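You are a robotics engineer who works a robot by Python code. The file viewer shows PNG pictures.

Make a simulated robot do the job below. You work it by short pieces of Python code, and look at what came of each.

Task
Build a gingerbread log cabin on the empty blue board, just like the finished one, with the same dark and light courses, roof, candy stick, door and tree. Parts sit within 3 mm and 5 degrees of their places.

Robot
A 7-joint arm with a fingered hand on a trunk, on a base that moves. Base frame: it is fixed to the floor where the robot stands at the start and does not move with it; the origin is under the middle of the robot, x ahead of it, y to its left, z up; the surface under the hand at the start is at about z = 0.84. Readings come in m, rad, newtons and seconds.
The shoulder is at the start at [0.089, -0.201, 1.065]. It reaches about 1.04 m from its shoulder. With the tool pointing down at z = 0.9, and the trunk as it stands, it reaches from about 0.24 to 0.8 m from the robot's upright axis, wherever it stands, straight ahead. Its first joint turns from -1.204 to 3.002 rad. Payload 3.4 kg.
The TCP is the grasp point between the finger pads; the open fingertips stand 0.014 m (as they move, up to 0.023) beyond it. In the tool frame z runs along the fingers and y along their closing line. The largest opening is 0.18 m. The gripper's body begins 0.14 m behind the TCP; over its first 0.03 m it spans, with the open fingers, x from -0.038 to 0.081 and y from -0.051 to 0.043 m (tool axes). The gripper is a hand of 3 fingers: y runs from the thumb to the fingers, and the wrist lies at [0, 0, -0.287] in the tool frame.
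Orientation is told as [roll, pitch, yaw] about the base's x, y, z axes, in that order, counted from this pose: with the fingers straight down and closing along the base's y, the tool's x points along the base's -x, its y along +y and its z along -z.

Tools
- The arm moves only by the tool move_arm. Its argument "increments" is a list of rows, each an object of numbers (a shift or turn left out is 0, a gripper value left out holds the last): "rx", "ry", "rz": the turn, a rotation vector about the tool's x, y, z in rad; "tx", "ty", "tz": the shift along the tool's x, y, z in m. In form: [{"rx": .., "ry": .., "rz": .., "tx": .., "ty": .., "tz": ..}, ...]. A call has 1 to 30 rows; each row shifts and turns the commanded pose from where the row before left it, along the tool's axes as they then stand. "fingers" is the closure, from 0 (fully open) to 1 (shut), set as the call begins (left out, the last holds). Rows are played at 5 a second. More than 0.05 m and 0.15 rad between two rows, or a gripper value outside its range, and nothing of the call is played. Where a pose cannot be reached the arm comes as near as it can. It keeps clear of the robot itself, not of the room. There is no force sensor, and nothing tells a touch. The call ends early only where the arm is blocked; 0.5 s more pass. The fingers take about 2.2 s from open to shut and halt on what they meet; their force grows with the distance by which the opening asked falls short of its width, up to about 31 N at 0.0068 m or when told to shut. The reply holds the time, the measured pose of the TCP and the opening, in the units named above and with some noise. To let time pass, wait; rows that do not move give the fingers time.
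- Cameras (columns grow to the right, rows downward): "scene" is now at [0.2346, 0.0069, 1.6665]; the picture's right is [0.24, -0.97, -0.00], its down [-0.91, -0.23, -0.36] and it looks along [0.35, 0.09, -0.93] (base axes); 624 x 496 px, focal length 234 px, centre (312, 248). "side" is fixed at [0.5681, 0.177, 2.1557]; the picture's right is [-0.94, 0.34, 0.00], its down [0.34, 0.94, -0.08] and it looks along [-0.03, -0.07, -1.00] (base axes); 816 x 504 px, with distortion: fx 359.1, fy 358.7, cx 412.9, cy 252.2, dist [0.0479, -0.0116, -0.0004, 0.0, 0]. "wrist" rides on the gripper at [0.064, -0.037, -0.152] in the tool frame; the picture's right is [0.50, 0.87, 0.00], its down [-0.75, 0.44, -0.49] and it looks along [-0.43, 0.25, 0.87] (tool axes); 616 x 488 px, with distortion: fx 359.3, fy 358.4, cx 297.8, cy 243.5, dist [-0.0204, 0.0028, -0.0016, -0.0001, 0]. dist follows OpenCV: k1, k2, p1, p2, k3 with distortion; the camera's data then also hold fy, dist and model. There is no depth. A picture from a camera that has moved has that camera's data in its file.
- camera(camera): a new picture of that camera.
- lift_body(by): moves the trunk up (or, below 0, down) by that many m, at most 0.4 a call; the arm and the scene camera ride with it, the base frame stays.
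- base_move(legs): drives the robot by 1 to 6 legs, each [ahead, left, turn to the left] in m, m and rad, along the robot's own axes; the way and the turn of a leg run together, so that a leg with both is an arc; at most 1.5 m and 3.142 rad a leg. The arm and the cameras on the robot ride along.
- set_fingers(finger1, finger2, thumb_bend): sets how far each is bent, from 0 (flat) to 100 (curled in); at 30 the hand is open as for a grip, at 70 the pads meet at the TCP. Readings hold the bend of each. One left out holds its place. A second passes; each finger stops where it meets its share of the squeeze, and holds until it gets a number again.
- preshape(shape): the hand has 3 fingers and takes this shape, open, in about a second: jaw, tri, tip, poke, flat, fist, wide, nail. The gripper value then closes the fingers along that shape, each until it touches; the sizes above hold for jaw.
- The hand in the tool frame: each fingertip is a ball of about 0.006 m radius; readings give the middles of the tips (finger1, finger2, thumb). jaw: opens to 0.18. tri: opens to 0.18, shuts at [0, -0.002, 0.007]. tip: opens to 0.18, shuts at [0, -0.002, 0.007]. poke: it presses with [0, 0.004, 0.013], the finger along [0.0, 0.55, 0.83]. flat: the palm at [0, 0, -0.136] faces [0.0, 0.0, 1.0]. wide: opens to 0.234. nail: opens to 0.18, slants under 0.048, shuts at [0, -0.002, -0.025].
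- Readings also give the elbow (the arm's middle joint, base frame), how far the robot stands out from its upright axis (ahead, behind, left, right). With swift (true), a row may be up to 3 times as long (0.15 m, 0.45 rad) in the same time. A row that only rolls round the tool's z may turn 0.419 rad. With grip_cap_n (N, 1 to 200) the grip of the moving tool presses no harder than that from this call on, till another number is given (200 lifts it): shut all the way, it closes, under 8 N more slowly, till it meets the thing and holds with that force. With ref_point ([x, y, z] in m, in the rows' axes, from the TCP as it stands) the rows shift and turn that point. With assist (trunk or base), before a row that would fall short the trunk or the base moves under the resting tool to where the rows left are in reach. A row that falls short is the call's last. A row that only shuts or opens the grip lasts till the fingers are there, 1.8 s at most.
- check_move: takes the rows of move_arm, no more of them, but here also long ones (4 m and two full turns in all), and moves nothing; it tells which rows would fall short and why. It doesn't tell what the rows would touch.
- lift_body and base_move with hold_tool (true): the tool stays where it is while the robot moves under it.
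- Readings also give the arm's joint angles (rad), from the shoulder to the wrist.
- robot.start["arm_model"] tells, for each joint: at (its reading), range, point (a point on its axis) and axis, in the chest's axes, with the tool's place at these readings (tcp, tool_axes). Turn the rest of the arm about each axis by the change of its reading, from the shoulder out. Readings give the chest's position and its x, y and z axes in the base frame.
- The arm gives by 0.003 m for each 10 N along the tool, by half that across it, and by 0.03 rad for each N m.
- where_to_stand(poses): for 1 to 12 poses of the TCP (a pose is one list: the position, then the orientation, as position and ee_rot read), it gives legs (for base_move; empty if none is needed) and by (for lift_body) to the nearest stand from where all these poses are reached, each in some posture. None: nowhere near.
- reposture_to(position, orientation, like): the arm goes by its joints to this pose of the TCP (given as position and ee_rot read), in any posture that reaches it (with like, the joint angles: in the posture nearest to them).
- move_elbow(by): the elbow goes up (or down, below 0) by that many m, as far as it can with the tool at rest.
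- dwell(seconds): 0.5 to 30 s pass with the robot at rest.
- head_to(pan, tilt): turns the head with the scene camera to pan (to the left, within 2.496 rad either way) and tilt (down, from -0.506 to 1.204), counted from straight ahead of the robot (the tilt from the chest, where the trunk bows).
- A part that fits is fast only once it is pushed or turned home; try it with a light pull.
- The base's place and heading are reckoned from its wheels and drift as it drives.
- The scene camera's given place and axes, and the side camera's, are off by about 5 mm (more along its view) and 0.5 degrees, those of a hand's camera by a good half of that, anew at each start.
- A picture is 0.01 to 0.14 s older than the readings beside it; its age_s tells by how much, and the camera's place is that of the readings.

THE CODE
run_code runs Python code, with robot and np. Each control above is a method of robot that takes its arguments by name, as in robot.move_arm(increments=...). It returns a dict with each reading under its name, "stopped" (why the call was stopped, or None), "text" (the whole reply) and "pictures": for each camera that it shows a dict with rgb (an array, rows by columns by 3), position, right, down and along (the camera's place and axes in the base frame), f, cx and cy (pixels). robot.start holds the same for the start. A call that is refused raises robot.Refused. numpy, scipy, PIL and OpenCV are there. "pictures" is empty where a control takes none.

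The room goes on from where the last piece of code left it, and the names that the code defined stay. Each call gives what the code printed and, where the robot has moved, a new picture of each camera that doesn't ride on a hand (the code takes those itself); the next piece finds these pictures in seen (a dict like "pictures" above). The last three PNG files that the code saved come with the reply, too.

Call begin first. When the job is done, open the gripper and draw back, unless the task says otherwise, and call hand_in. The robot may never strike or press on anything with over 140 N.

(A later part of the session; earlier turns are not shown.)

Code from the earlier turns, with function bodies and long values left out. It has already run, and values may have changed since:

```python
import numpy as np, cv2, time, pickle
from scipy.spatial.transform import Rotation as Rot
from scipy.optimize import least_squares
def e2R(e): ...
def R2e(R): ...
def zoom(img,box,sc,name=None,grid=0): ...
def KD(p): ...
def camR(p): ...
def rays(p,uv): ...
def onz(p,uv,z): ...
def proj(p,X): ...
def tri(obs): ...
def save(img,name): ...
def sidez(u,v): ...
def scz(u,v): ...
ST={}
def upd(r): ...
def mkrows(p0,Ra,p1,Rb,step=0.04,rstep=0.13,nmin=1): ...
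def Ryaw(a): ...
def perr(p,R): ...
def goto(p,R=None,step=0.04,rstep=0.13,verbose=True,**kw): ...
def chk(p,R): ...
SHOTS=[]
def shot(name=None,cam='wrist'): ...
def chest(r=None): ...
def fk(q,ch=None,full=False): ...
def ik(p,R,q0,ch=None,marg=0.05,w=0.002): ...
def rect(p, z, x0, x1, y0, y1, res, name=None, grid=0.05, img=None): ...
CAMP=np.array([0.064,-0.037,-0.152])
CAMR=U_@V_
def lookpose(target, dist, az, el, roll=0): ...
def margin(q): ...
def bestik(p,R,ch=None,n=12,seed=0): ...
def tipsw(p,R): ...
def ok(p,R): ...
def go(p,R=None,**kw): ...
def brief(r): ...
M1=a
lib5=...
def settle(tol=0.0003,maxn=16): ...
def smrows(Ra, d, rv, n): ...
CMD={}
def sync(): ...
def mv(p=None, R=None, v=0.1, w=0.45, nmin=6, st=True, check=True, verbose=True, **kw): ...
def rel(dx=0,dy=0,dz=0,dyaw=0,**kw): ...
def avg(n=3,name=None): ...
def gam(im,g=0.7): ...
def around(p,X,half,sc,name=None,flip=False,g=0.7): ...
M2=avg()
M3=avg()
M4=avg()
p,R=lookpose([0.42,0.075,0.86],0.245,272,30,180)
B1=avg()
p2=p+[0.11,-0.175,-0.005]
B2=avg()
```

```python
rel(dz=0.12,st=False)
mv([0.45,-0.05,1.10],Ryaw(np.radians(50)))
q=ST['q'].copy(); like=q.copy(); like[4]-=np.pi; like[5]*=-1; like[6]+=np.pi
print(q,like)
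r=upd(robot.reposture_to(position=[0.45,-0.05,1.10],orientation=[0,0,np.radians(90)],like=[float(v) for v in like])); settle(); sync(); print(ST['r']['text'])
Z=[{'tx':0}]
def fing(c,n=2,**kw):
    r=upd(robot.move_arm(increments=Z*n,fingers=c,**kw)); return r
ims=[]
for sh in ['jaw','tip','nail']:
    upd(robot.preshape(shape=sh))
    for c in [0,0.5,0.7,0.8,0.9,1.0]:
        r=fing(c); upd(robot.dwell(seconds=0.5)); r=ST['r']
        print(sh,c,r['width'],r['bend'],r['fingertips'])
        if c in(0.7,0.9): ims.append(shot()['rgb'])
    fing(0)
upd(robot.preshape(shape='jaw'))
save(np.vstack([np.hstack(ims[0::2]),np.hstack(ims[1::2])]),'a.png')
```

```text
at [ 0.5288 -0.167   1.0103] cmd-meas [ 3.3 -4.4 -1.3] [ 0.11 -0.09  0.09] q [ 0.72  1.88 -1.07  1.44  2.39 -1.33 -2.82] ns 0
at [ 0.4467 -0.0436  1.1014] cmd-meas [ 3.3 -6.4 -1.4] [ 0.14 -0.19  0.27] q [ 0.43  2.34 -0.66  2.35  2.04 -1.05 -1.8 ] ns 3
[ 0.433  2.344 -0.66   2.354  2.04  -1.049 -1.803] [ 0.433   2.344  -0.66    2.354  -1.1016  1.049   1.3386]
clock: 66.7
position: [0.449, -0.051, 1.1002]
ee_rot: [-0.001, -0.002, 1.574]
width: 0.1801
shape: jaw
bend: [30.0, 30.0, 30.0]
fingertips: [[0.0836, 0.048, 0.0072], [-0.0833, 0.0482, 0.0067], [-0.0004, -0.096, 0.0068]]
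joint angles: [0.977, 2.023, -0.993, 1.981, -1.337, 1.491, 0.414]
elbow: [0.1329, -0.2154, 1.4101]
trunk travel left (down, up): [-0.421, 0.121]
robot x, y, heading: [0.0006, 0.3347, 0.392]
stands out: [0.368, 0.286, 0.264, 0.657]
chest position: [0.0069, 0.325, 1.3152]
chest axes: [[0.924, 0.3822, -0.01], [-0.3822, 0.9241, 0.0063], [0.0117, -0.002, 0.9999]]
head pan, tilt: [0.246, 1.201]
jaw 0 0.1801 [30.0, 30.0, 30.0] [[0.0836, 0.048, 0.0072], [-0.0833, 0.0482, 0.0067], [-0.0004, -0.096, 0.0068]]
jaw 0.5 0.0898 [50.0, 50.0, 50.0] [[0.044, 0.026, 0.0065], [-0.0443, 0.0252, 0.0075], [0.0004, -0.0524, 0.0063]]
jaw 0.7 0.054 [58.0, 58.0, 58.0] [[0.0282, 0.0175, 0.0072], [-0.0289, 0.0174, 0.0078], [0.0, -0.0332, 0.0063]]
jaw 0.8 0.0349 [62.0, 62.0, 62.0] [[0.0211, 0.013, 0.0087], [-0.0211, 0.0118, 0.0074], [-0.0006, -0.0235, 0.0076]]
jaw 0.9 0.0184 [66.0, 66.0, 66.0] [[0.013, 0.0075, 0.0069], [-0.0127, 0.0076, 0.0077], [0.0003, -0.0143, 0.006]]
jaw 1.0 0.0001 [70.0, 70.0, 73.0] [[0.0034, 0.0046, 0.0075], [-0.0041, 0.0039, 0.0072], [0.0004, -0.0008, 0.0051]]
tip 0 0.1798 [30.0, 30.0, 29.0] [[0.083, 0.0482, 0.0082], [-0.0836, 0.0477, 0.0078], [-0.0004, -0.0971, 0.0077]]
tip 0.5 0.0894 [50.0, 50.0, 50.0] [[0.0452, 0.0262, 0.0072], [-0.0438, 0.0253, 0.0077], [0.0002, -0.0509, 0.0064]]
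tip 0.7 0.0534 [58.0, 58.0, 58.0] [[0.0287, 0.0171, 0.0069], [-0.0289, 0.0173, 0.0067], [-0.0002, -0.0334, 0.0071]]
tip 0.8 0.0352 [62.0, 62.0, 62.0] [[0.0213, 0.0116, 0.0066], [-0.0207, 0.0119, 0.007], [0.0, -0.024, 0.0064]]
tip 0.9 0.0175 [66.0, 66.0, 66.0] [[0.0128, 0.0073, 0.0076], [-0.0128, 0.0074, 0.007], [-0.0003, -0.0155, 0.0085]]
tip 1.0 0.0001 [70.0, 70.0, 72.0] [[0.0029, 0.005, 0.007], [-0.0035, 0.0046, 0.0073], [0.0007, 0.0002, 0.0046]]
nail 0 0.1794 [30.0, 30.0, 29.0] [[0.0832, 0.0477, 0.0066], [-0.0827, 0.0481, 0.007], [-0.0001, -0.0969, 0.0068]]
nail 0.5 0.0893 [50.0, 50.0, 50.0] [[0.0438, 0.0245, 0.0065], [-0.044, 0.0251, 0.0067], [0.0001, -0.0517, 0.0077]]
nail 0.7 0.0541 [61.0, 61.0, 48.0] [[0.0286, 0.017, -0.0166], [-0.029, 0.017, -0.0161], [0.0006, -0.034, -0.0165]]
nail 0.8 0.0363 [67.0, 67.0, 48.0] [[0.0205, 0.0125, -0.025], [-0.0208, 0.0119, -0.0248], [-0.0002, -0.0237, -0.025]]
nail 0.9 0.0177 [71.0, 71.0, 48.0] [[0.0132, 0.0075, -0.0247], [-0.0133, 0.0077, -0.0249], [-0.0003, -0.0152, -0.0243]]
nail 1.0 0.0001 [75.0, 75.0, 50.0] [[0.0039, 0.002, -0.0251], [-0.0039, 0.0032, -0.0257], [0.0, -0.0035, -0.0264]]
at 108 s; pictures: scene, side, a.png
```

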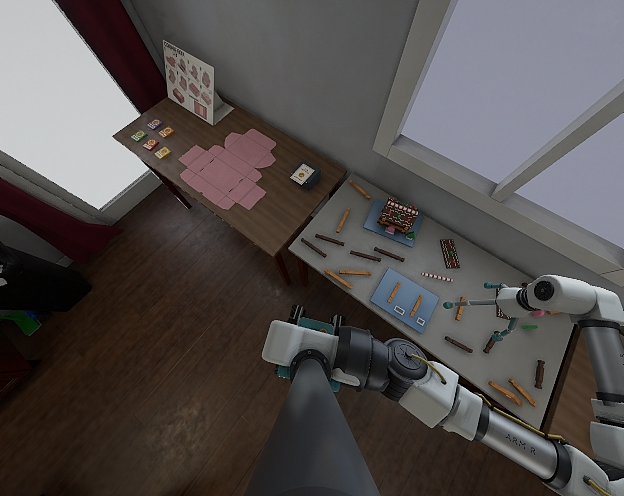

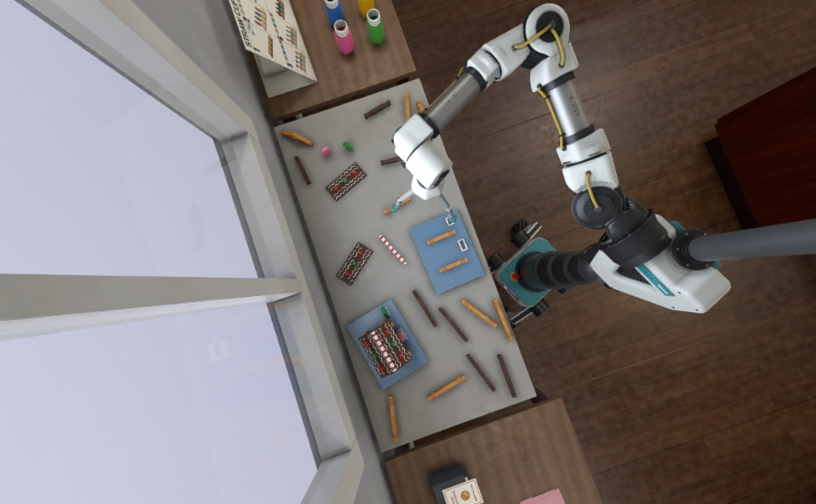

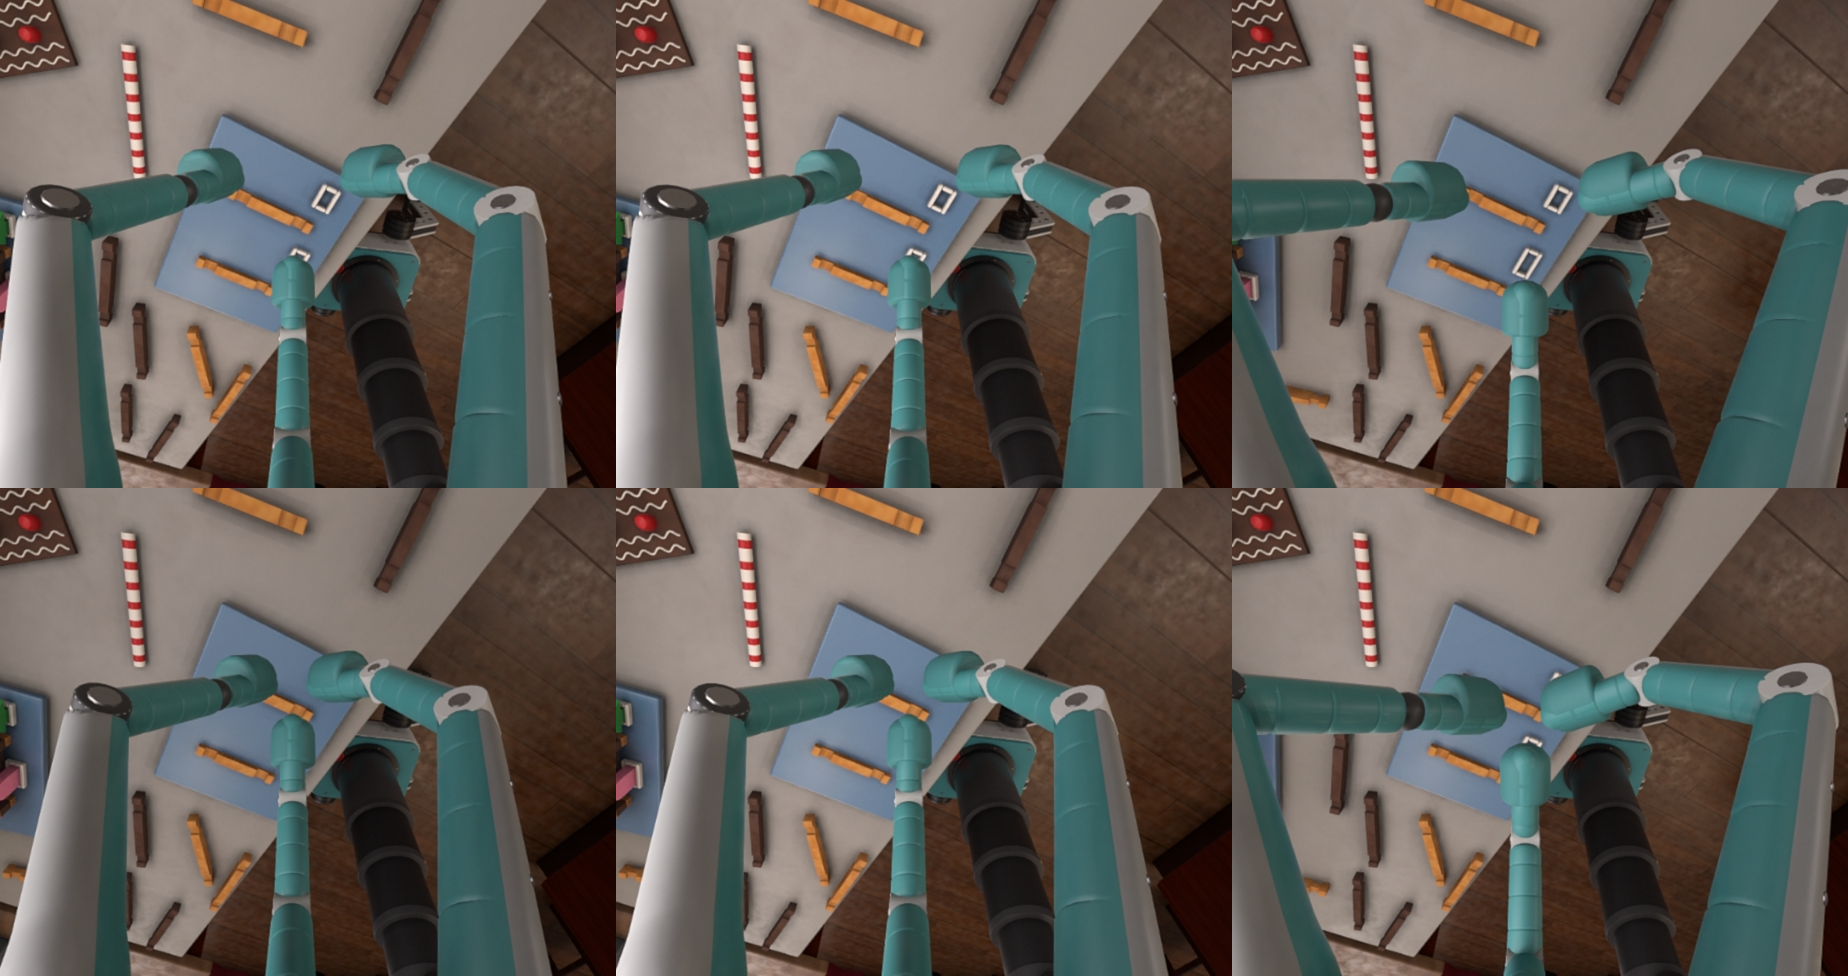

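```python
BV=[B1]
C0=np.array([0.41,0.10,0.855])
for yaw,z in [(90,0.95),(140,0.93),(190,0.95),(235,0.93),(45,0.93),(0,0.95)]:
    R=Ryaw(np.radians(yaw)); d=R@CAMR[:,2]; c=C0-d*((z+0.152-C0[2])/-d[2]); p=c-R@CAMP
    try:
        if yaw==45: mv([0.42,0.1,0.98],Ryaw(np.radians(140)),st=False,verbose=False)
        mv(p,R); BV.append(avg())
    except RuntimeError as e: print(yaw,e)
ims=[b['rgb'] for b in BV[1:]]
while len(ims)<6: ims.append(ims[0]*0)
save(np.vstack([np.hstack(ims[:3]),np.hstack(ims[3:])]),'a.png')
```

```text
at [0.4438 0.0443 0.9481] cmd-meas [-1.4 -1.8  1.9] [-0.11  0.06 -0.18] q [ 0.85  1.76 -1.15  2.11 -1.62  1.25  0.78] ns 3
at [0.4647 0.0904 0.9288] cmd-meas [-1.  -0.5  1.2] [-0.09  0.07  0.26] q [ 0.83  1.59 -1.09  2.06 -1.7   1.32  0.02] ns 2
at [0.4631 0.1433 0.9485] cmd-meas [-2.1 -1.4  1.5] [ 0.01 -0.06  0.34] q [ 0.87  1.45 -1.03  2.1  -1.72  1.47 -0.72] ns 2
at [0.4167 0.1541 0.9292] cmd-meas [-1.3  0.3  0.8] [ 0.04 -0.24  0.02] q [ 0.81  1.46 -1.05  2.22 -1.78  1.43 -1.38] ns 2
at [0.3968 0.0484 0.9312] cmd-meas [-1.6 -1.  -1.2] [ 0.45 -0.04  0.08] q [ 0.74  1.83 -1.14  2.23 -1.67  1.15  1.66] ns 2
at [0.3527 0.0693 0.9498] cmd-meas [-0.2 -1.7  0.2] [-0.   -0.11  0.4 ] q [ 0.75  1.88 -1.13  2.38 -1.68  1.16  2.54] ns 2
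at 136 s; pictures: scene, side, a.png
```

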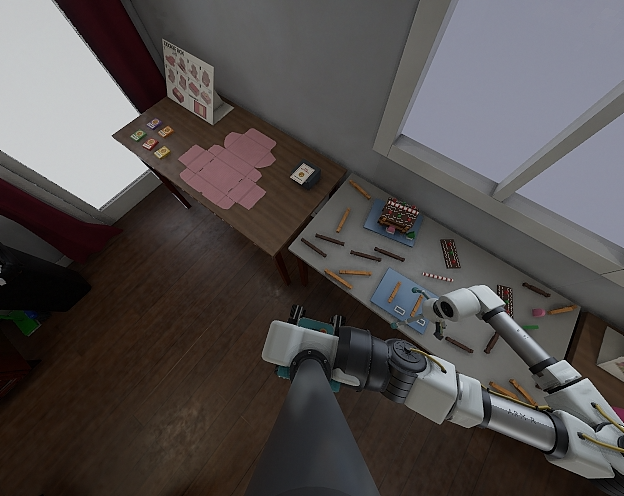

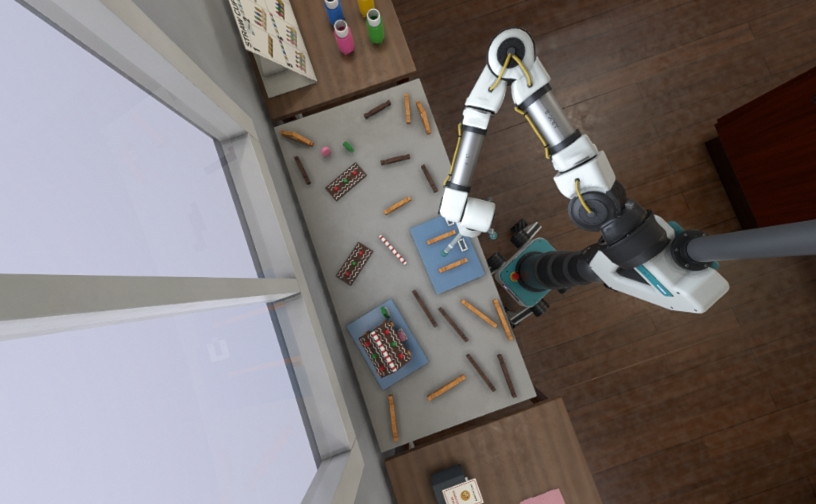

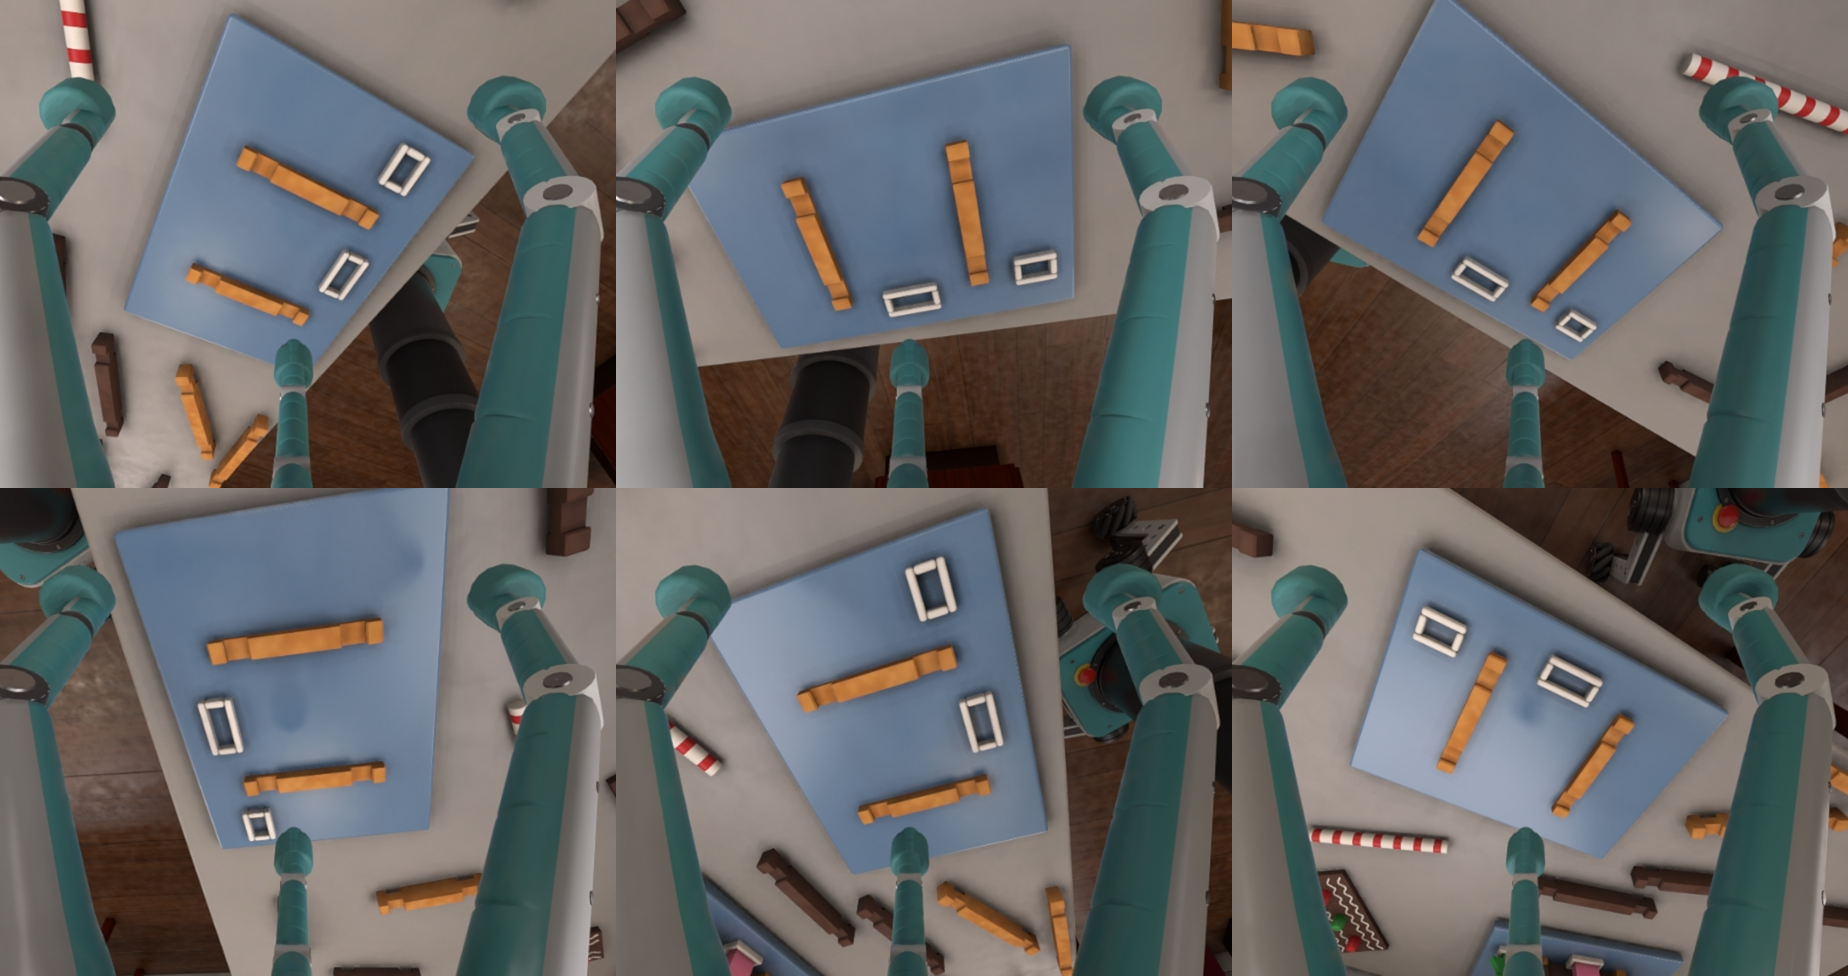

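```python
lib6=r'''
from scipy.ndimage import map_coordinates, gaussian_filter
def T(R=None,t=(0,0,0)):
    M=np.eye(4)
    if R is not None: M[:3,:3]=R
    M[:3,3]=t; return M
def Tz(x,y,z,a): return T(Rot.from_rotvec([0,0,a]).as_matrix(),(x,y,z))
def T6(v): return T(Rot.from_rotvec(v[3:6]).as_matrix(),v[:3])
def inv(M): return T(M[:3,:3].T,-M[:3,:3].T@M[:3,3])
def ap(M,X): return np.asarray(X)@M[:3,:3].T+M[:3,3]
def v6(M): return np.r_[M[:3,3],Rot.from_matrix(M[:3,:3]).as_rotvec()]
def yawof(M): return np.arctan2(M[1,0],M[0,0])
# prism: dict(poly (n,2) in local x,z ccw ; t thickness along local y ; M pose ; use: edges measured?)
def prism(poly,t,M,use=True,skip=None,tag=''): return dict(poly=np.array(poly,float),t=t,M=M,use=use,skip=skip,tag=tag)
def box(sx,sy,z0,z1,M,**k): return prism([(-sx/2,z0),(sx/2,z0),(sx/2,z1),(-sx/2,z1)],sy,M,**k)
def pverts(P):
    n=len(P['poly']);V=np.zeros((2*n,3));V[:n,[0,2]]=P['poly'];V[n:,[0,2]]=P['poly'];V[:n,1]=-P['t']/2;V[n:,1]=P['t']/2
    return ap(P['M'],V)
def pedges(P):
    po=P['poly'];n=len(po);d=np.roll(po,-1,0)-po;nr=np.c_[d[:,1],np.zeros(n),-d[:,0]];nr/=np.linalg.norm(nr,axis=1)[:,None]+1e-12
    E=[]
    for i in range(n):
        j=(i+1)%n
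        E.append((i,j,nr[i],np.array([0,-1.,0])));E.append((n+i,n+j,nr[i],np.array([0,1.,0])));E.append((i,n+i,nr[i-1],nr[i]))
    return E
def inpoly(po,Q):
    x,y=Q[:,0,None],Q[:,1,None];a=po[None];b=np.roll(po,-1,0)[None]
    c=((a[...,1]>y)!=(b[...,1]>y))&(x<(b[...,0]-a[...,0])*(y-a[...,1])/(b[...,1]-a[...,1]+1e-15)+a[...,0])
    return c.sum(1)%2==1
def occl(Ps,c,X):
    hid=np.zeros(len(X),bool)
    for P in Ps:
        Mi=inv(P['M']);o=ap(Mi,c);x=ap(Mi,X);d=x-o;dy=np.where(abs(d[:,1])<1e-12,1e-12,d[:,1])
        ta=(-P['t']/2-o[1])/dy;tb=(P['t']/2-o[1])/dy
        t0=np.maximum(np.minimum(ta,tb),0);t1=np.minimum(np.maximum(ta,tb),1);m=np.where((t1>t0)&~hid)[0]
        if not len(m): continue
        A=(o+d[m]*t0[m,None])[:,[0,2]];B=(o+d[m]*t1[m,None])[:,[0,2]];po=P['poly'];e=np.roll(po,-1,0)-po;s=B-A
        den=s[:,0,None]*e[None,:,1]-s[:,1,None]*e[None,:,0];den=np.where(abs(den)<1e-18,1e-18,den);w=po[None]-A[:,None]
        u=(w[...,0]*e[None,:,1]-w[...,1]*e[None,:,0])/den;v=(w[...,0]*s[:,1,None]-w[...,1]*s[:,0,None])/den
        hid[m]=inpoly(po,A)|((u>0)&(u<1)&(v>=0)&(v<=1)).any(1)
    return hid
def pr(p,C,X):
    K,D=KD(p);c=(np.asarray(X).reshape(-1,3)-C[:3,3])@C[:3,:3]
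    z=np.maximum(c[:,2],1e-3);x=c[:,0]/z;y=c[:,1]/z;r2=np.minimum(x*x+y*y,4);k=1+D[0]*r2+D[1]*r2*r2
    return np.c_[K[0,0]*(x*k+2*D[2]*x*y+D[3]*(r2+2*x*x))+K[0,2],K[1,1]*(y*k+D[2]*(r2+2*y*y)+2*D[3]*x*y)+K[1,2]]
def samples(Ps,p,C,sp=3.0,minlen=3.0,mask=None):
    ia=[];ib=[];fr=[];off=[];sil=[];pid=[];base=0;c=C[:3,3];VV=[]
    for k,P in enumerate(Ps):
        V=pverts(P);VV.append(V)
        if P['use']:
            uv=pr(p,C,V);Rm=P['M'][:3,:3];n=len(P['poly'])
            for i,j,n1,n2 in pedges(P):
                if P['skip'] is not None and P['skip'](P,i,j): continue
                N1=Rm@n1;N2=Rm@n2;vw=c-(V[i]+V[j])/2;vw/=np.linalg.norm(vw);f1=N1@vw;f2=N2@vw
                if f1<=0 and f2<=0: continue
                s=(f1*f2<0)
                if not s and n1@n2>0.6: continue
                L=np.linalg.norm(uv[i]-uv[j])
                if L<minlen or L>3000: continue
                m=max(1,int((L-2)/(sp*P.get('sp',1))));f=(np.arange(m)+.5)/m;f=(1.0+f*(L-2.0))/L
                ia+=[base+i]*m;ib+=[base+j]*m;fr+=list(f);off+=[(N1+N2)]*m;sil+=[s]*m;pid+=[k]*m
        base+=len(V)
    V=np.vstack(VV);ia=np.array(ia,int);ib=np.array(ib,int);fr=np.array(fr);off=np.array(off).reshape(-1,3);sil=np.array(sil,bool);pid=np.array(pid,int)
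    X=V[ia]+(V[ib]-V[ia])*fr[:,None];uv=pr(p,C,X);H,W=p['rgb'].shape[:2]
    okk=(uv[:,0]>6)&(uv[:,0]<W-7)&(uv[:,1]>6)&(uv[:,1]<H-7)&(((X-c)@C[:3,2])>0.03)
    if mask is not None: okk&=~mask[np.clip(np.round(uv[:,1]).astype(int),0,H-1),np.clip(np.round(uv[:,0]).astype(int),0,W-1)]
    m=np.where(okk)[0];tc=c-X[m];tc/=np.linalg.norm(tc,axis=1)[:,None]
    m=m[~occl(Ps,c,X[m]+off[m]*0.00008+tc*0.0008)]
    e=V[ib[m]]-V[ia[m]];e/=np.linalg.norm(e,axis=1)[:,None]
    tg=pr(p,C,X[m]+e*1e-4)-uv[m];tg/=np.linalg.norm(tg,axis=1)[:,None];nn=np.c_[-tg[:,1],tg[:,0]]
    sg=np.sign(((pr(p,C,X[m]+off[m]*1e-4)-uv[m])*nn).sum(1));nn*=np.where(sg==0,1,sg)[:,None]
    return dict(ia=ia[m],ib=ib[m],fr=fr[m],uv=uv[m],n=nn,sil=sil[m],pid=pid[m],X=X[m])
def feat(p):
    if 'F' not in p:
        lab=cv2.cvtColor(p['rgb'].astype(np.float32)/255,cv2.COLOR_RGB2Lab);p['F']=lab
    return p['F']
def measure(p,S,rad,thr=1.0):
    F=feat(p);ds=0.25;s=np.arange(-rad-1,rad+1+1e-6,ds);tg=np.c_[-S['n'][:,1],S['n'][:,0]];prof=0
    if len(S['uv'])==0: S['m']=S['uv'];S['w']=np.zeros(0);S['d']=np.zeros(0);return S
    for o in(-1,0,1):
        Q=(S['uv'][:,None]+o*tg[:,None]+s[None,:,None]*S['n'][:,None]).astype(np.float32)
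        prof=prof+cv2.remap(F,Q[...,0],Q[...,1],cv2.INTER_CUBIC,borderMode=cv2.BORDER_REPLICATE)/3
    g=np.linalg.norm(prof[:,4:]-prof[:,:-4],axis=2);s=s[2:-2]
    pk=np.zeros_like(g,bool);pk[:,1:-1]=(g[:,1:-1]>=g[:,:-2])&(g[:,1:-1]>g[:,2:])
    sc=np.where(pk,g*np.exp(-0.5*(s/(rad*0.7))**2),0);i=np.clip(sc.argmax(1),1,len(s)-2);ar=np.arange(len(g))
    a,b,c=g[ar,i-1],g[ar,i],g[ar,i+1];d=s[i]+ds*np.clip(0.5*(a-c)/(a-2*b+c-1e-9),-1,1)
    S['d']=d;S['m']=S['uv']+d[:,None]*S['n'];S['g']=b;S['w']=np.where((sc.max(1)>0)&(b>thr),np.clip(b/5,0,1),0)
    return S
def resid(p,C,V,S):
    X=V[S['ia']]+(V[S['ib']]-V[S['ia']])*S['fr'][:,None]
    return ((pr(p,C,X)-S['m'])*S['n']).sum(1)
def allv(Ps): return np.vstack([pverts(P) for P in Ps])
def fit(views,build,x0,prior=None,rads=(8,5,3,2,1.5),sp=3.0,sig=1.5):
    # build(x)-> list of (prisms,C) per view
    x=np.array(x0,float)
    for rad in rads:
        B=build(x);SS=[measure(p,samples(Ps,p,C,sp,mask=p.get('mask')),rad) for p,(Ps,C) in zip(views,B)]
        def f(x):
            B=build(x);out=[];cache={}
            for p,(Ps,C),S in zip(views,B,SS):
                if id(Ps) not in cache: cache[id(Ps)]=allv(Ps)
                out.append(resid(p,C,cache[id(Ps)],S))
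            return np.concatenate(out)
        w0=np.concatenate([S['w'] for S in SS]);cs=max(0.4,rad/4)
        r=f(x);J=np.array([(f(x+1e-5*e)-r)/1e-5 for e in np.eye(len(x))]).T
        if prior is not None:
            rp=prior(x);Jp=np.array([(prior(x+1e-5*e)-rp)/1e-5 for e in np.eye(len(x))]).T
        else: rp=np.zeros(0);Jp=np.zeros((0,len(x)))
        dx=np.zeros(len(x))
        for it in range(8):
            rr=r+J@dx;w=w0/(1+(rr/(cs*(3 if it==0 else 1)))**2)/sig**2
            A=J.T@(J*w[:,None])+Jp.T@Jp+1e-3*np.eye(len(x));dx=-np.linalg.solve(A,J.T@(w*r)+Jp.T@rp)
        x=x+dx
    rr=r+J@dx;g=w0>0.3
    info=dict(SS=SS,n=int(g.sum()),N=len(g),med=float(np.median(abs(rr[g]))) if g.any() else 9,inl=float((g&(abs(rr)<0.8)).sum()/max(1,len(g))),sd=np.sqrt(np.diag(np.linalg.inv(A))),rr=rr)
    return x,info
def overlay(p,Ps,C,name=None,sc=3,boxx=None,pad=25,flip=False):
    S=samples(Ps,p,C,sp=2.0,minlen=2.1,mask=p.get('mask'));uv=S['uv'];H,W=p['rgb'].shape[:2]
    if boxx is None: boxx=(max(0,int(uv[:,0].min()-pad)),max(0,int(uv[:,1].min()-pad)),min(W,int(uv[:,0].max()+pad)),min(H,int(uv[:,1].max()+pad)))
    im=gam(zoom(p['rgb'],boxx,sc),0.75)
    for (u,v),k in zip(uv,S['pid']):
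        cv2.circle(im,(int(((u-boxx[0]+.5)*sc-.5)*8),int(((v-boxx[1]+.5)*sc-.5)*8)),6,Ps[k].get('col',(0,255,0)),-1,cv2.LINE_AA,3)
    if flip: im=im[::-1,::-1].copy()
    if name: save(im,name)
    return im
def hcat(ims):
    H=max(i.shape[0] for i in ims);return np.hstack([np.pad(i,((0,H-i.shape[0]),(0,4),(0,0))) for i in ims])
def vcat(ims):
    W=max(i.shape[1] for i in ims);return np.vstack([np.pad(i,((0,4),(0,W-i.shape[1]),(0,0))) for i in ims])
def Crep(p): return T(camR(p),p['position'])
'''
open('lib6.py','w').write(lib6); exec(lib6)
save(hcat([rect(BV[2],0.858,0.30,0.53,-0.03,0.26,0.0004,grid=0.02),rect(BV[6],0.858,0.30,0.53,-0.03,0.26,0.0004,grid=0.02)]),'a.png')
for b in BV: print(b['tR'].T@(b['position']-b['tp']),np.degrees(Rot.from_matrix(CAMR.T@b['tR'].T@camR(b)).as_rotvec()))
```

```text
[ 0.0646 -0.0381 -0.1541] [ 0.0886 -0.0013 -0.1388]
[ 0.0636 -0.0367 -0.1527] [ 0.0955  0.1572 -0.0424]
[ 0.0635 -0.0361 -0.1528] [-0.1562  0.1856 -0.1696]
[ 0.0633 -0.0363 -0.1526] [-0.1314  0.1945 -0.0691]
[ 0.0656 -0.0361 -0.1503] [-0.0209  0.0353 -0.0124]
[ 0.0635 -0.0358 -0.15  ] [ 0.0221  0.1919 -0.1071]
[ 0.0616 -0.0379 -0.152 ] [ 0.2121  0.1801 -0.292 ]
at 136 s; pictures: a.png
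```

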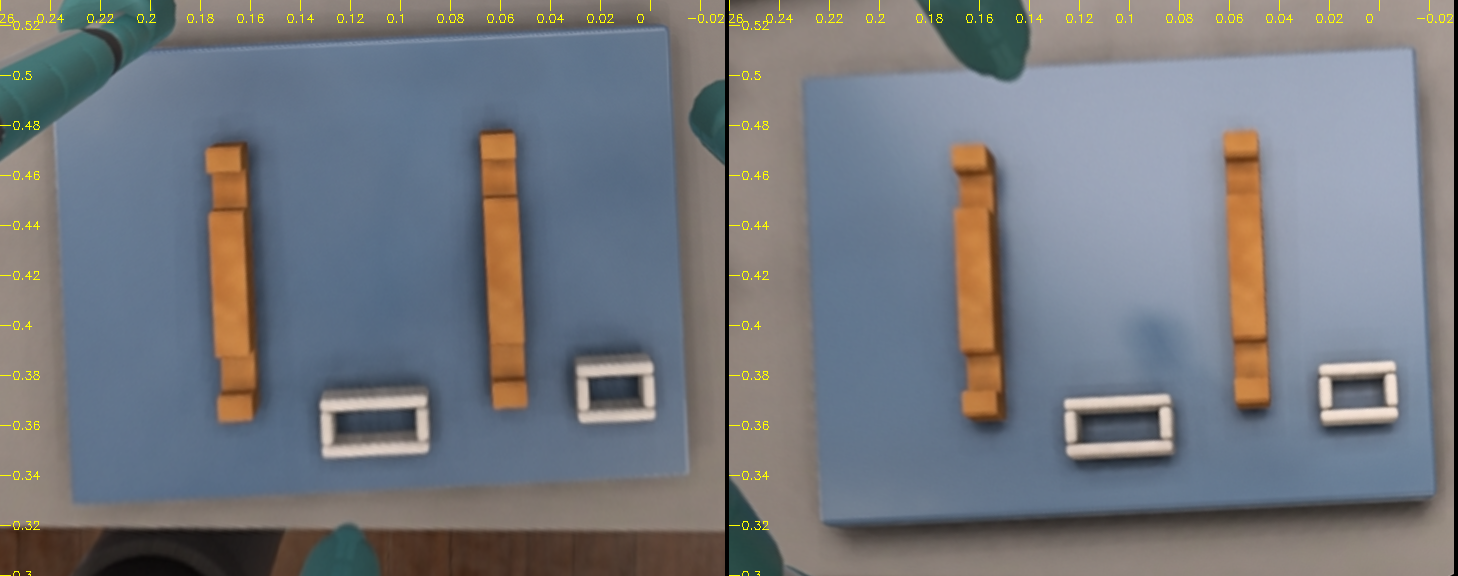

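```python
lib7=r'''
def fmask(p,dil=3):
    F=cv2.GaussianBlur(feat(p),(0,0),1.0);t=(F[...,1]<-7)&(F[...,2]<4)&(F[...,1]<F[...,2]*1.2)
    t=cv2.morphologyEx(t.astype(np.uint8),cv2.MORPH_OPEN,np.ones((3,3),np.uint8))
    m=cv2.morphologyEx(t,cv2.MORPH_CLOSE,cv2.getStructuringElement(cv2.MORPH_ELLIPSE,(1,21)))
    for sl in (np.s_[100:215,345:560],np.s_[100:235,30:255]):
        m[sl]=cv2.morphologyEx(m[sl],cv2.MORPH_CLOSE,cv2.getStructuringElement(cv2.MORPH_ELLIPSE,(27,15)))
    for v in range(178,488):
        w=np.where(m[max(v,225),:150])[0]
        if len(w): m[v,max(0,w.max()-(75 if v<260 else 115)):w.max()]=1
        w=np.where(m[max(v,225),425:])[0]
        if len(w): m[v,425+w.min():425+w.min()+int(95+(v-178)*0.15)]=1
    p['mask']=cv2.dilate(m,cv2.getStructuringElement(cv2.MORPH_ELLIPSE,(2*dil+1,2*dil+1)))>0
    return p['mask']
def logpoly(L,a,nw,h,nd,half=False):
    top=[(L/2,h/2),(a+nw/2,h/2),(a+nw/2,h/2-nd),(a-nw/2,h/2-nd),(a-nw/2,h/2),(-a+nw/2,h/2),(-a+nw/2,h/2-nd),(-a-nw/2,h/2-nd),(-a-nw/2,h/2),(-L/2,h/2)]
    if half: return top+[(-L/2,0),(L/2,0)]
    return top+[(-x,-z) for x,z in top]
def skipbottom(P,i,j):
    n=len(P['poly']);z=P['poly'][:,1];zm=z.min()+1e-6
    return z[i%n]<zm and z[j%n]<zm
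def socket(M,sx,sy,t,h):
    return [box(t,sy,0,h,M@Tz(s*(sx-t)/2,0,0,0),skip=skipbottom,tag='sock') for s in(-1,1)]+[box(sx-2*t,t,0,h,M@Tz(0,s*(sy-t)/2,0,0),skip=lambda P,i,j:skipbottom(P,i,j) or abs(i-j)!=1 and abs(i-j)!=3 or P['poly'][i%4,0]==P['poly'][j%4,0],tag='sock') for s in(-1,1)]
def boardprisms(G,M):
    Ps=[prism(logpoly(G['Ls'],G['a'],G['nw'],2*G['hs'],G['nd'],True),G['w'],M@Tz(0,s*G['b'],0,0),skip=skipbottom,tag='sill') for s in(-1,1)]
    B=box(G['bx1']-G['bx0'],G['by1']-G['by0'],-G['bt'],0,M@Tz((G['bx1']+G['bx0'])/2,(G['by1']+G['by0'])/2,0,0),skip=skipbottom,tag='board');B['sp']=4
    Ps.append(B)
    Ps+=socket(M@Tz(G['dx'],G['dy'],0,0),G['dsx'],G['dsy'],G['st'],G['sh'])+socket(M@Tz(G['tx'],G['ty'],0,0),G['tsx'],G['tsy'],G['st'],G['sh'])
    return Ps
'''
open('lib7.py','w').write(lib7); exec(lib7)
for b in BV+[B2,M1,M2,M3]: fmask(b)
G0=dict(Ls=.110,a=.037,nw=.0165,hs=.009,nd=.0045,w=.014,b=.055,bx0=-.095,bx1=.094,by0=-.128,by1=.125,bt=.008,dx=-.061,dy=0,dsx=.024,dsy=.044,st=.0045,sh=.007,tx=-.051,ty=-.097,tsx=.024,tsy=.032)
MB0=Tz(0.42,0.108,0.848,0.042)
# first: per view alignment with the start geometry
Cs=[]
for b in BV:
    Ps=boardprisms(G0,MB0)
    x,inf=fit([b],lambda x:[(Ps,Crep(b)@T6(x))],np.zeros(6),prior=lambda x:x/np.array([.004]*3+[.01]*3),rads=(14,10,8,5,3,2))
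    print(np.round(x*1e3,1),inf['med'],inf['inl']);Cs.append(Crep(b)@T6(x))
save(vcat([hcat([overlay(BV[i],Ps,Cs[i],sc=1.5,boxx=(60,0,500,400)) for i in r]) for r in([0,1,2],[3,5,6])]),'a.png')
```

```text
[ 1.2 -5.  -3.4 -3.9  9.4  4.9] 0.3033628577882969 0.7360515021459227
[  3.7  -5.7   0.2 -13.    5.    3.2] 0.3339085107047529 0.7409638554216867
[ 7.5 -4.1  0.4 -6.9 -8.5  0.5] 0.2824477800074545 0.8079847908745247
[ 5.4  1.9  1.4  3.  -3.6 -0.2] 0.25352896227002175 0.790356394129979
[0.8 5.2 0.1 7.  2.6 2.1] 0.29488505038392926 0.7798861480075902
[ 0.3 -1.8 -3.6  4.   4.2  2.1] 0.32660884943330215 0.7150837988826816
[ 1.8 -2.9 -1.7 -7.2 -4.   2.2] 0.3353937248572133 0.6793587174348698
at 136 s; pictures: a.png
```

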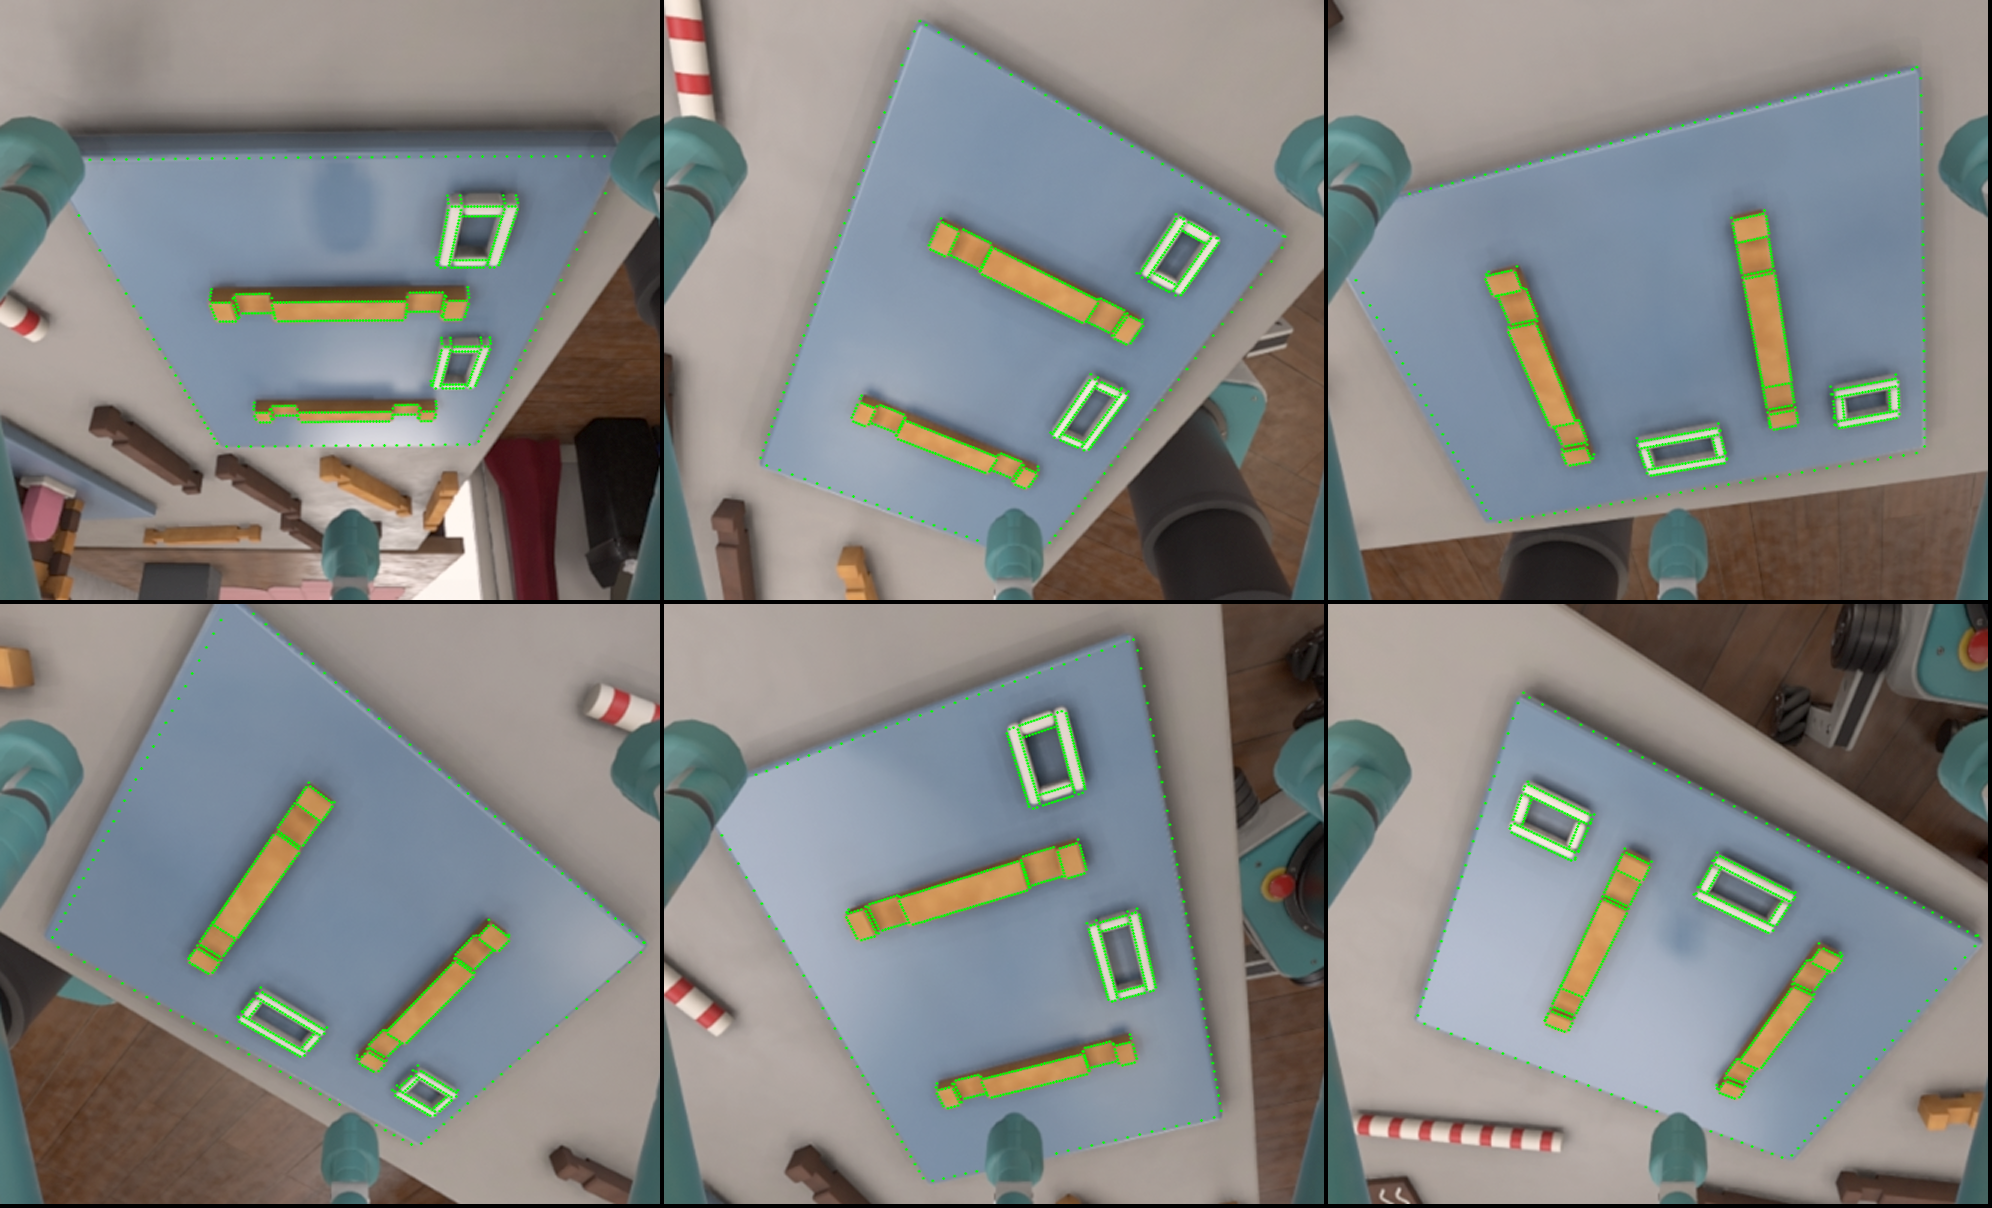

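```python
keys=list(G0.keys());nk=len(keys)
def Ttool(p): return T(p['tR'],p['tp'])
x0=np.r_[[G0[k] for k in keys],np.zeros(6*len(BV))]
def build(x):
    G=dict(zip(keys,x[:nk]));Ps=boardprisms(G,MB0)
    return [(Ps,Cs[i]@T6(x[nk+6*i:nk+6*i+6])) for i in range(len(BV))]
def prior(x): return np.r_[(x[:nk]-x0[:nk])/0.01,(x[keys.index('b')]-0.055)/1e-5,x[nk:]/0.02]
t0=time.time();x,inf=fit(BV,build,x0,prior,rads=(8,6,4,3,2,1.5,1.5));print(time.time()-t0,inf['med'],inf['inl'])
G1=dict(zip(keys,x[:nk]));print({k:round(v*1e3,2) for k,v in G1.items()})
CB=[inv(MB0)@C for _,C in build(x)]  # camera in board frame
def he(src,usescale=True):
    def f(y):
        MB=Tz(*y[:4]);H=T6(y[4:10]);out=[]
        for b,c in zip(BV,CB):
            c=c.copy();c[:3,3]*=y[10]
            A=(Crep(b) if src=='cam' else Ttool(b)@T(CAMR,CAMP))@H
            e=v6(inv(A)@MB@c);out+=list(e/np.array([.001]*3+[.002]*3))
        return np.r_[out,y[4:7]/0.004,y[7:10]/0.007]
    s=least_squares(f,np.r_[0.42,0.108,0.848,0.042,np.zeros(6),1.])
    print(src,s.x);print(np.round(s.fun[:-6].reshape(-1,6)*[1,1,1,2,2,2],1),s.cost);return s.x
y1=he('cam');y2=he('tool')
```

```text
1.6575112342834473 0.13838557912348098 0.9551595286001725
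{'Ls': np.float64(109.57), 'a': np.float64(36.83), 'nw': np.float64(15.84), 'hs': np.float64(9.98), 'nd': np.float64(4.58), 'w': np.float64(13.86), 'b': np.float64(55.0), 'bx0': np.float64(-94.31), 'bx1': np.float64(93.5), 'by0': np.float64(-129.48), 'by1': np.float64(129.62), 'bt': np.float64(8.0), 'dx': np.float64(-60.99), 'dy': np.float64(-0.04), 'dsx': np.float64(23.27), 'dsy': np.float64(43.23), 'st': np.float64(4.65), 'sh': np.float64(8.21), 'tx': np.float64(-51.94), 'ty': np.float64(-97.99), 'tsx': np.float64(23.28), 'tsy': np.float64(31.18)}
cam [ 0.4211  0.1113  0.8506  0.0399  0.0024  0.0002 -0.0012 -0.0041 -0.0004  0.0056  0.9933]
[[ 0.2 -1.   0.8 -1.8  1.   0.7]
 [ 0.1 -0.1  0.6 -2.5  0.9 -0. ]
 [ 0.2 -0.6 -0.4  4.8 -3.1  0.5]
 [-0.   0.1  0.3  4.   0.2 -0.9]
 [-0.6  0.7 -0.3 -0.5  1.7 -0.5]
 [-0.5 -0.1 -0.4 -2.8 -1.4 -0.2]
 [ 0.8  1.  -0.6 -1.7  0.7  0.9]] 13.53623806385565
tool [ 0.4204  0.1112  0.8552  0.0415  0.0023  0.003   0.0003 -0.0039  0.0028  0.0023  0.9752]
[[-0.2  0.1 -0.3 -0.5 -0.8  0.8]
 [ 0.3  0.2  0.1 -1.1  1.2  1.2]
 [ 0.5  0.4 -1.   1.8 -2.2 -0.5]
 [-0.3  0.9  0.2  1.4  1.2 -0.1]
 [ 0.2 -1.7  0.1 -1.1 -0.1  1.2]
 [ 0.6 -0.9  1.1 -2.7 -0.4 -0.1]
 [-1.1  1.3 -0.2  1.7  1.5 -2.2]] 10.916263062459564
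at 136 s; pictures: none, as the robot has not moved
```

```python
lib8=r'''
def Ttool(p): return T(p['tR'],p['tp'])
CAM0=T(CAMR,CAMP)
def Cavg(p):
    A=Crep(p);B=Ttool(p)@CAM0;return A@T6(0.5*v6(inv(A)@B))
def gablepoly(G):
    L=G['Lg']/2;a=G['a'];nw=G['nw'];h=G['h'];nd=G['nd'];zb=-h/2;pit=G['pit'];za=G['za'];xv=G['xv'];zv=za-xv*np.tan(pit);zl=G['zl'];xl=xv+(zl-zv)*np.tan(pit)
    R=[(a-nw/2,zb),(a-nw/2,zb+nd),(a+nw/2,zb+nd),(a+nw/2,zb),(L,zb),(L,zl),(xl,zl),(xv,zv)]
    return R+[(0,za)]+[(-x,z) for x,z in R[::-1]]
def roofT(G,s):
    # plate frame: x along the ridge, z its normal, origin in the middle of its underside; s=-1 front, +1 back
    pit=G['pit'];zg=G['z0']+4*G['h'];zv=G['za']-G['xv']*np.tan(pit);W=G['Wr']
    c=np.array([s*(G['xv']-W/2*np.cos(pit)),0,zg+zv+W/2*np.sin(pit)]);n=np.array([s*np.sin(pit),0,np.cos(pit)]);x=np.array([0,1.,0])
    return T(np.c_[x,np.cross(n,x),n],c)
def ngon(r,n=16): return [(r*np.cos(2*np.pi*i/n),r*np.sin(2*np.pi*i/n)) for i in range(n)]
def doorpoly(G):
    r=G['dw']/2;return [(-r,0),(r,0)]+[(r*np.cos(t),G['dh']-r+r*np.sin(t)) for t in np.linspace(0,np.pi,11)]
def treepoly(G):
    R=[(G['t0'],0),(G['t0'],G['tz1']),(G['t1'],G['tz1']),(G['t2'],G['tz2']),(G['t3'],G['tz2'])]
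    return R+[(0,G['th'])]+[(-x,z) for x,z in R[::-1]]
def part(G,kind,M,**k):
    if kind=='long': return [prism(logpoly(G['Ll'],G['b'],G['nw'],G['h'],G['nd']),G['w'],M,tag=kind,**k)]
    if kind=='short': return [prism(logpoly(G['Ls'],G['a'],G['nw'],G['h'],G['nd']),G['w'],M,tag=kind,**k)]
    if kind=='gable': return [prism(gablepoly(G),G['w'],M,tag=kind,**k)]
    if kind=='roof':
        U=Rot.from_rotvec([np.pi/2,0,0]).as_matrix()
        return [box(G['Lr'],G['Wr'],0,G['tr'],M,tag=kind,**k)]+[prism(ngon(G['gr'],12),G['gh'],M@T(U,(s*G['gs'],0,G['tr']+G['gh']/2)),use=False,tag='gum') for s in(-1,0,1)]
    if kind=='stick': return [prism(ngon(G['sr']),G['sL'],M@Tz(0,0,0,np.pi/2),tag=kind,**k)]
    if kind=='door': return [prism(doorpoly(G),G['dt'],M,tag=kind,**k)]
    if kind=='tree': return [prism(treepoly(G),G['tt'],M,tag=kind,**k)]
def slots(G):
    S={};h=G['h'];z0=G['z0']
    for c in range(4):
        for s,n in((-1,'F'),(1,'B')): S['L%d%s'%(c,n)]=('long',Tz(s*G['a'],0,z0+h/2+c*h,np.pi/2))
        for s,n in((-1,'R'),(1,'L')): S[('S%d%s'%(c,n)) if c<3 else 'G'+n]=('short' if c<3 else 'gable',Tz(0,s*G['b'],z0+h+c*h,0))
    S['RF']=('roof',roofT(G,-1));S['RB']=('roof',roofT(G,1))
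    S['stick']=('stick',Tz(0,0,G['sz'],np.pi/2));S['door']=('door',Tz(G['dx'],G['dy'],0,np.pi/2));S['tree']=('tree',Tz(G['tx'],G['ty'],0,np.pi/2))
    return S
def cabin(G,M,names=None,adj=None):
    Ps=boardprisms(G,M)
    for n,(k,m) in slots(G).items():
        if names is None or n in names:
            if adj and n in adj: m=adj[n]
            Q=part(G,k,M@m)
            for q in Q: q['name']=n
            Ps+=Q
    return Ps
'''
open('lib8.py','w').write(lib8); exec(lib8)
x0=np.r_[[G1[k] for k in keys],0.4211,0.1113,0.8506,0.04,np.zeros(6),np.zeros(6*len(BV))]
x0[nk+4:nk+10]=[0.0024,0.001,-0.001,-0.004,0,0.004]
def build(x):
    G=dict(zip(keys,x[:nk]));Ps=boardprisms(G,Tz(*x[nk:nk+4]));H=T6(x[nk+4:nk+10])
    return [(Ps,Cavg(b)@H@T6(x[nk+10+6*i:nk+16+6*i])) for i,b in enumerate(BV)]
for i,b in enumerate(BV): x0[nk+10+6*i:nk+16+6*i]=v6(inv(Cavg(b)@T6(x0[nk+4:nk+10]))@Tz(*x0[nk:nk+4])@CB[i])
def prior(x): return np.r_[(x[:nk]-x0[:nk])/0.01,(x[keys.index('b')]-0.055)/1e-5,x[nk+4:nk+10]/np.array([.004]*3+[.007]*3),x[nk+10:]/np.tile([.0006]*3+[.0015]*3,len(BV))]
x,inf=fit(BV,build,x0,prior,rads=(3,2,1.5,1.5));print(inf['med'],inf['inl'])
G1=dict(zip(keys,x[:nk]));print({k:round(float(v)*1e3,2) for k,v in G1.items()});print(x[nk:nk+10],inf['sd'][nk:nk+10]);print(x[nk+10:].reshape(-1,6)*1e3)
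HE=T6(x[nk+4:nk+10]);MB=Tz(*x[nk:nk+4])
G=dict(G1);G.update(Ls=.110,a=.037,w=.014,nw=.016,nd=.0045,h=.018,z0=0.0005,Ll=.146,Lg=.126,pit=np.radians(35),za=.045,xv=.054,zl=.012,Wr=.065,Lr=.14,tr=.006,gr=.007,gh=.013,gs=.04,sr=.0065,sL=.134,sz=.13,dw=.030,dh=.046,dt=.012,tt=.012,t0=.009,tz1=.012,t1=.022,t2=.012,tz2=.032,t3=.017,th=.058)
Cam=lambda p:Cavg(p)@HE
def tr2(obs):
    return tri([(dict(p,position=Cam(p)[:3,3],right=Cam(p)[:3,0],down=Cam(p)[:3,1],along=Cam(p)[:3,2]),uv) for p,uv in obs])
MM=Tz(0.735,0.345,0.8506,np.radians(11))
for i in range(1):
    MV=[M1,M2,M3]
    def bm(x): 
        Ps=boardprisms(G,Tz(*x[:4]));Ps=[dict(P,use=P['tag']=='board',sp=1) for P in cabin(G,Tz(*x[:4]))];return [(Ps,Cam(m)) for m in MV]
    xm,inf=fit(MV,bm,[0.735,0.352,0.8506,np.radians(11.5)],lambda x:np.array([(x[2]-0.8506)/0.001]),rads=(20,15,10,6,4));print(xm,inf['med'])
MM=Tz(*xm)
save(hcat([overlay(m,cabin(G,MM),Cam(m),sc=2.5,flip=True,boxx=(160,110,420,430)) for m in MV]),'a.png')
```

```text
0.13939280843023594 0.9473986777809715
{'Ls': 109.7, 'a': 36.86, 'nw': 15.86, 'hs': 9.96, 'nd': 4.59, 'w': 13.87, 'b': 55.0, 'bx0': -94.42, 'bx1': 93.51, 'by0': -129.45, 'by1': 129.5, 'bt': 8.0, 'dx': -61.07, 'dy': -0.04, 'dsx': 23.3, 'dsy': 43.23, 'st': 4.66, 'sh': 8.19, 'tx': -52.05, 'ty': -98.05, 'tsx': 23.3, 'tsy': 31.21}
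[ 0.4207  0.1113  0.8526  0.0423  0.0023  0.0015 -0.0048 -0.0038  0.002   0.0026] [0.0003 0.0003 0.0013 0.0046 0.0008 0.0009 0.0012 0.0012 0.0028 0.0038]
[[ 0.068  -0.2343 -0.063   0.0115  0.1032  0.351 ]
 [ 0.4155  0.3682  0.0762 -0.5441  0.8358  0.335 ]
 [-0.0629 -0.5615 -0.2773  1.1143 -0.434   0.2457]
 [-0.0665 -0.0051  0.3766  0.1774  0.0133 -0.4305]
 [-0.1796 -0.092   0.0859  0.1876 -0.3344  0.1242]
 [-0.0649  0.018   0.1396 -0.0901 -0.2391 -0.0647]
 [-0.0584  0.5417 -0.4456 -1.0301  0.1463 -0.4418]]
[0.7357 0.3468 0.8526 0.1913] 0.6245434441379085
at 136 s; pictures: a.png
```

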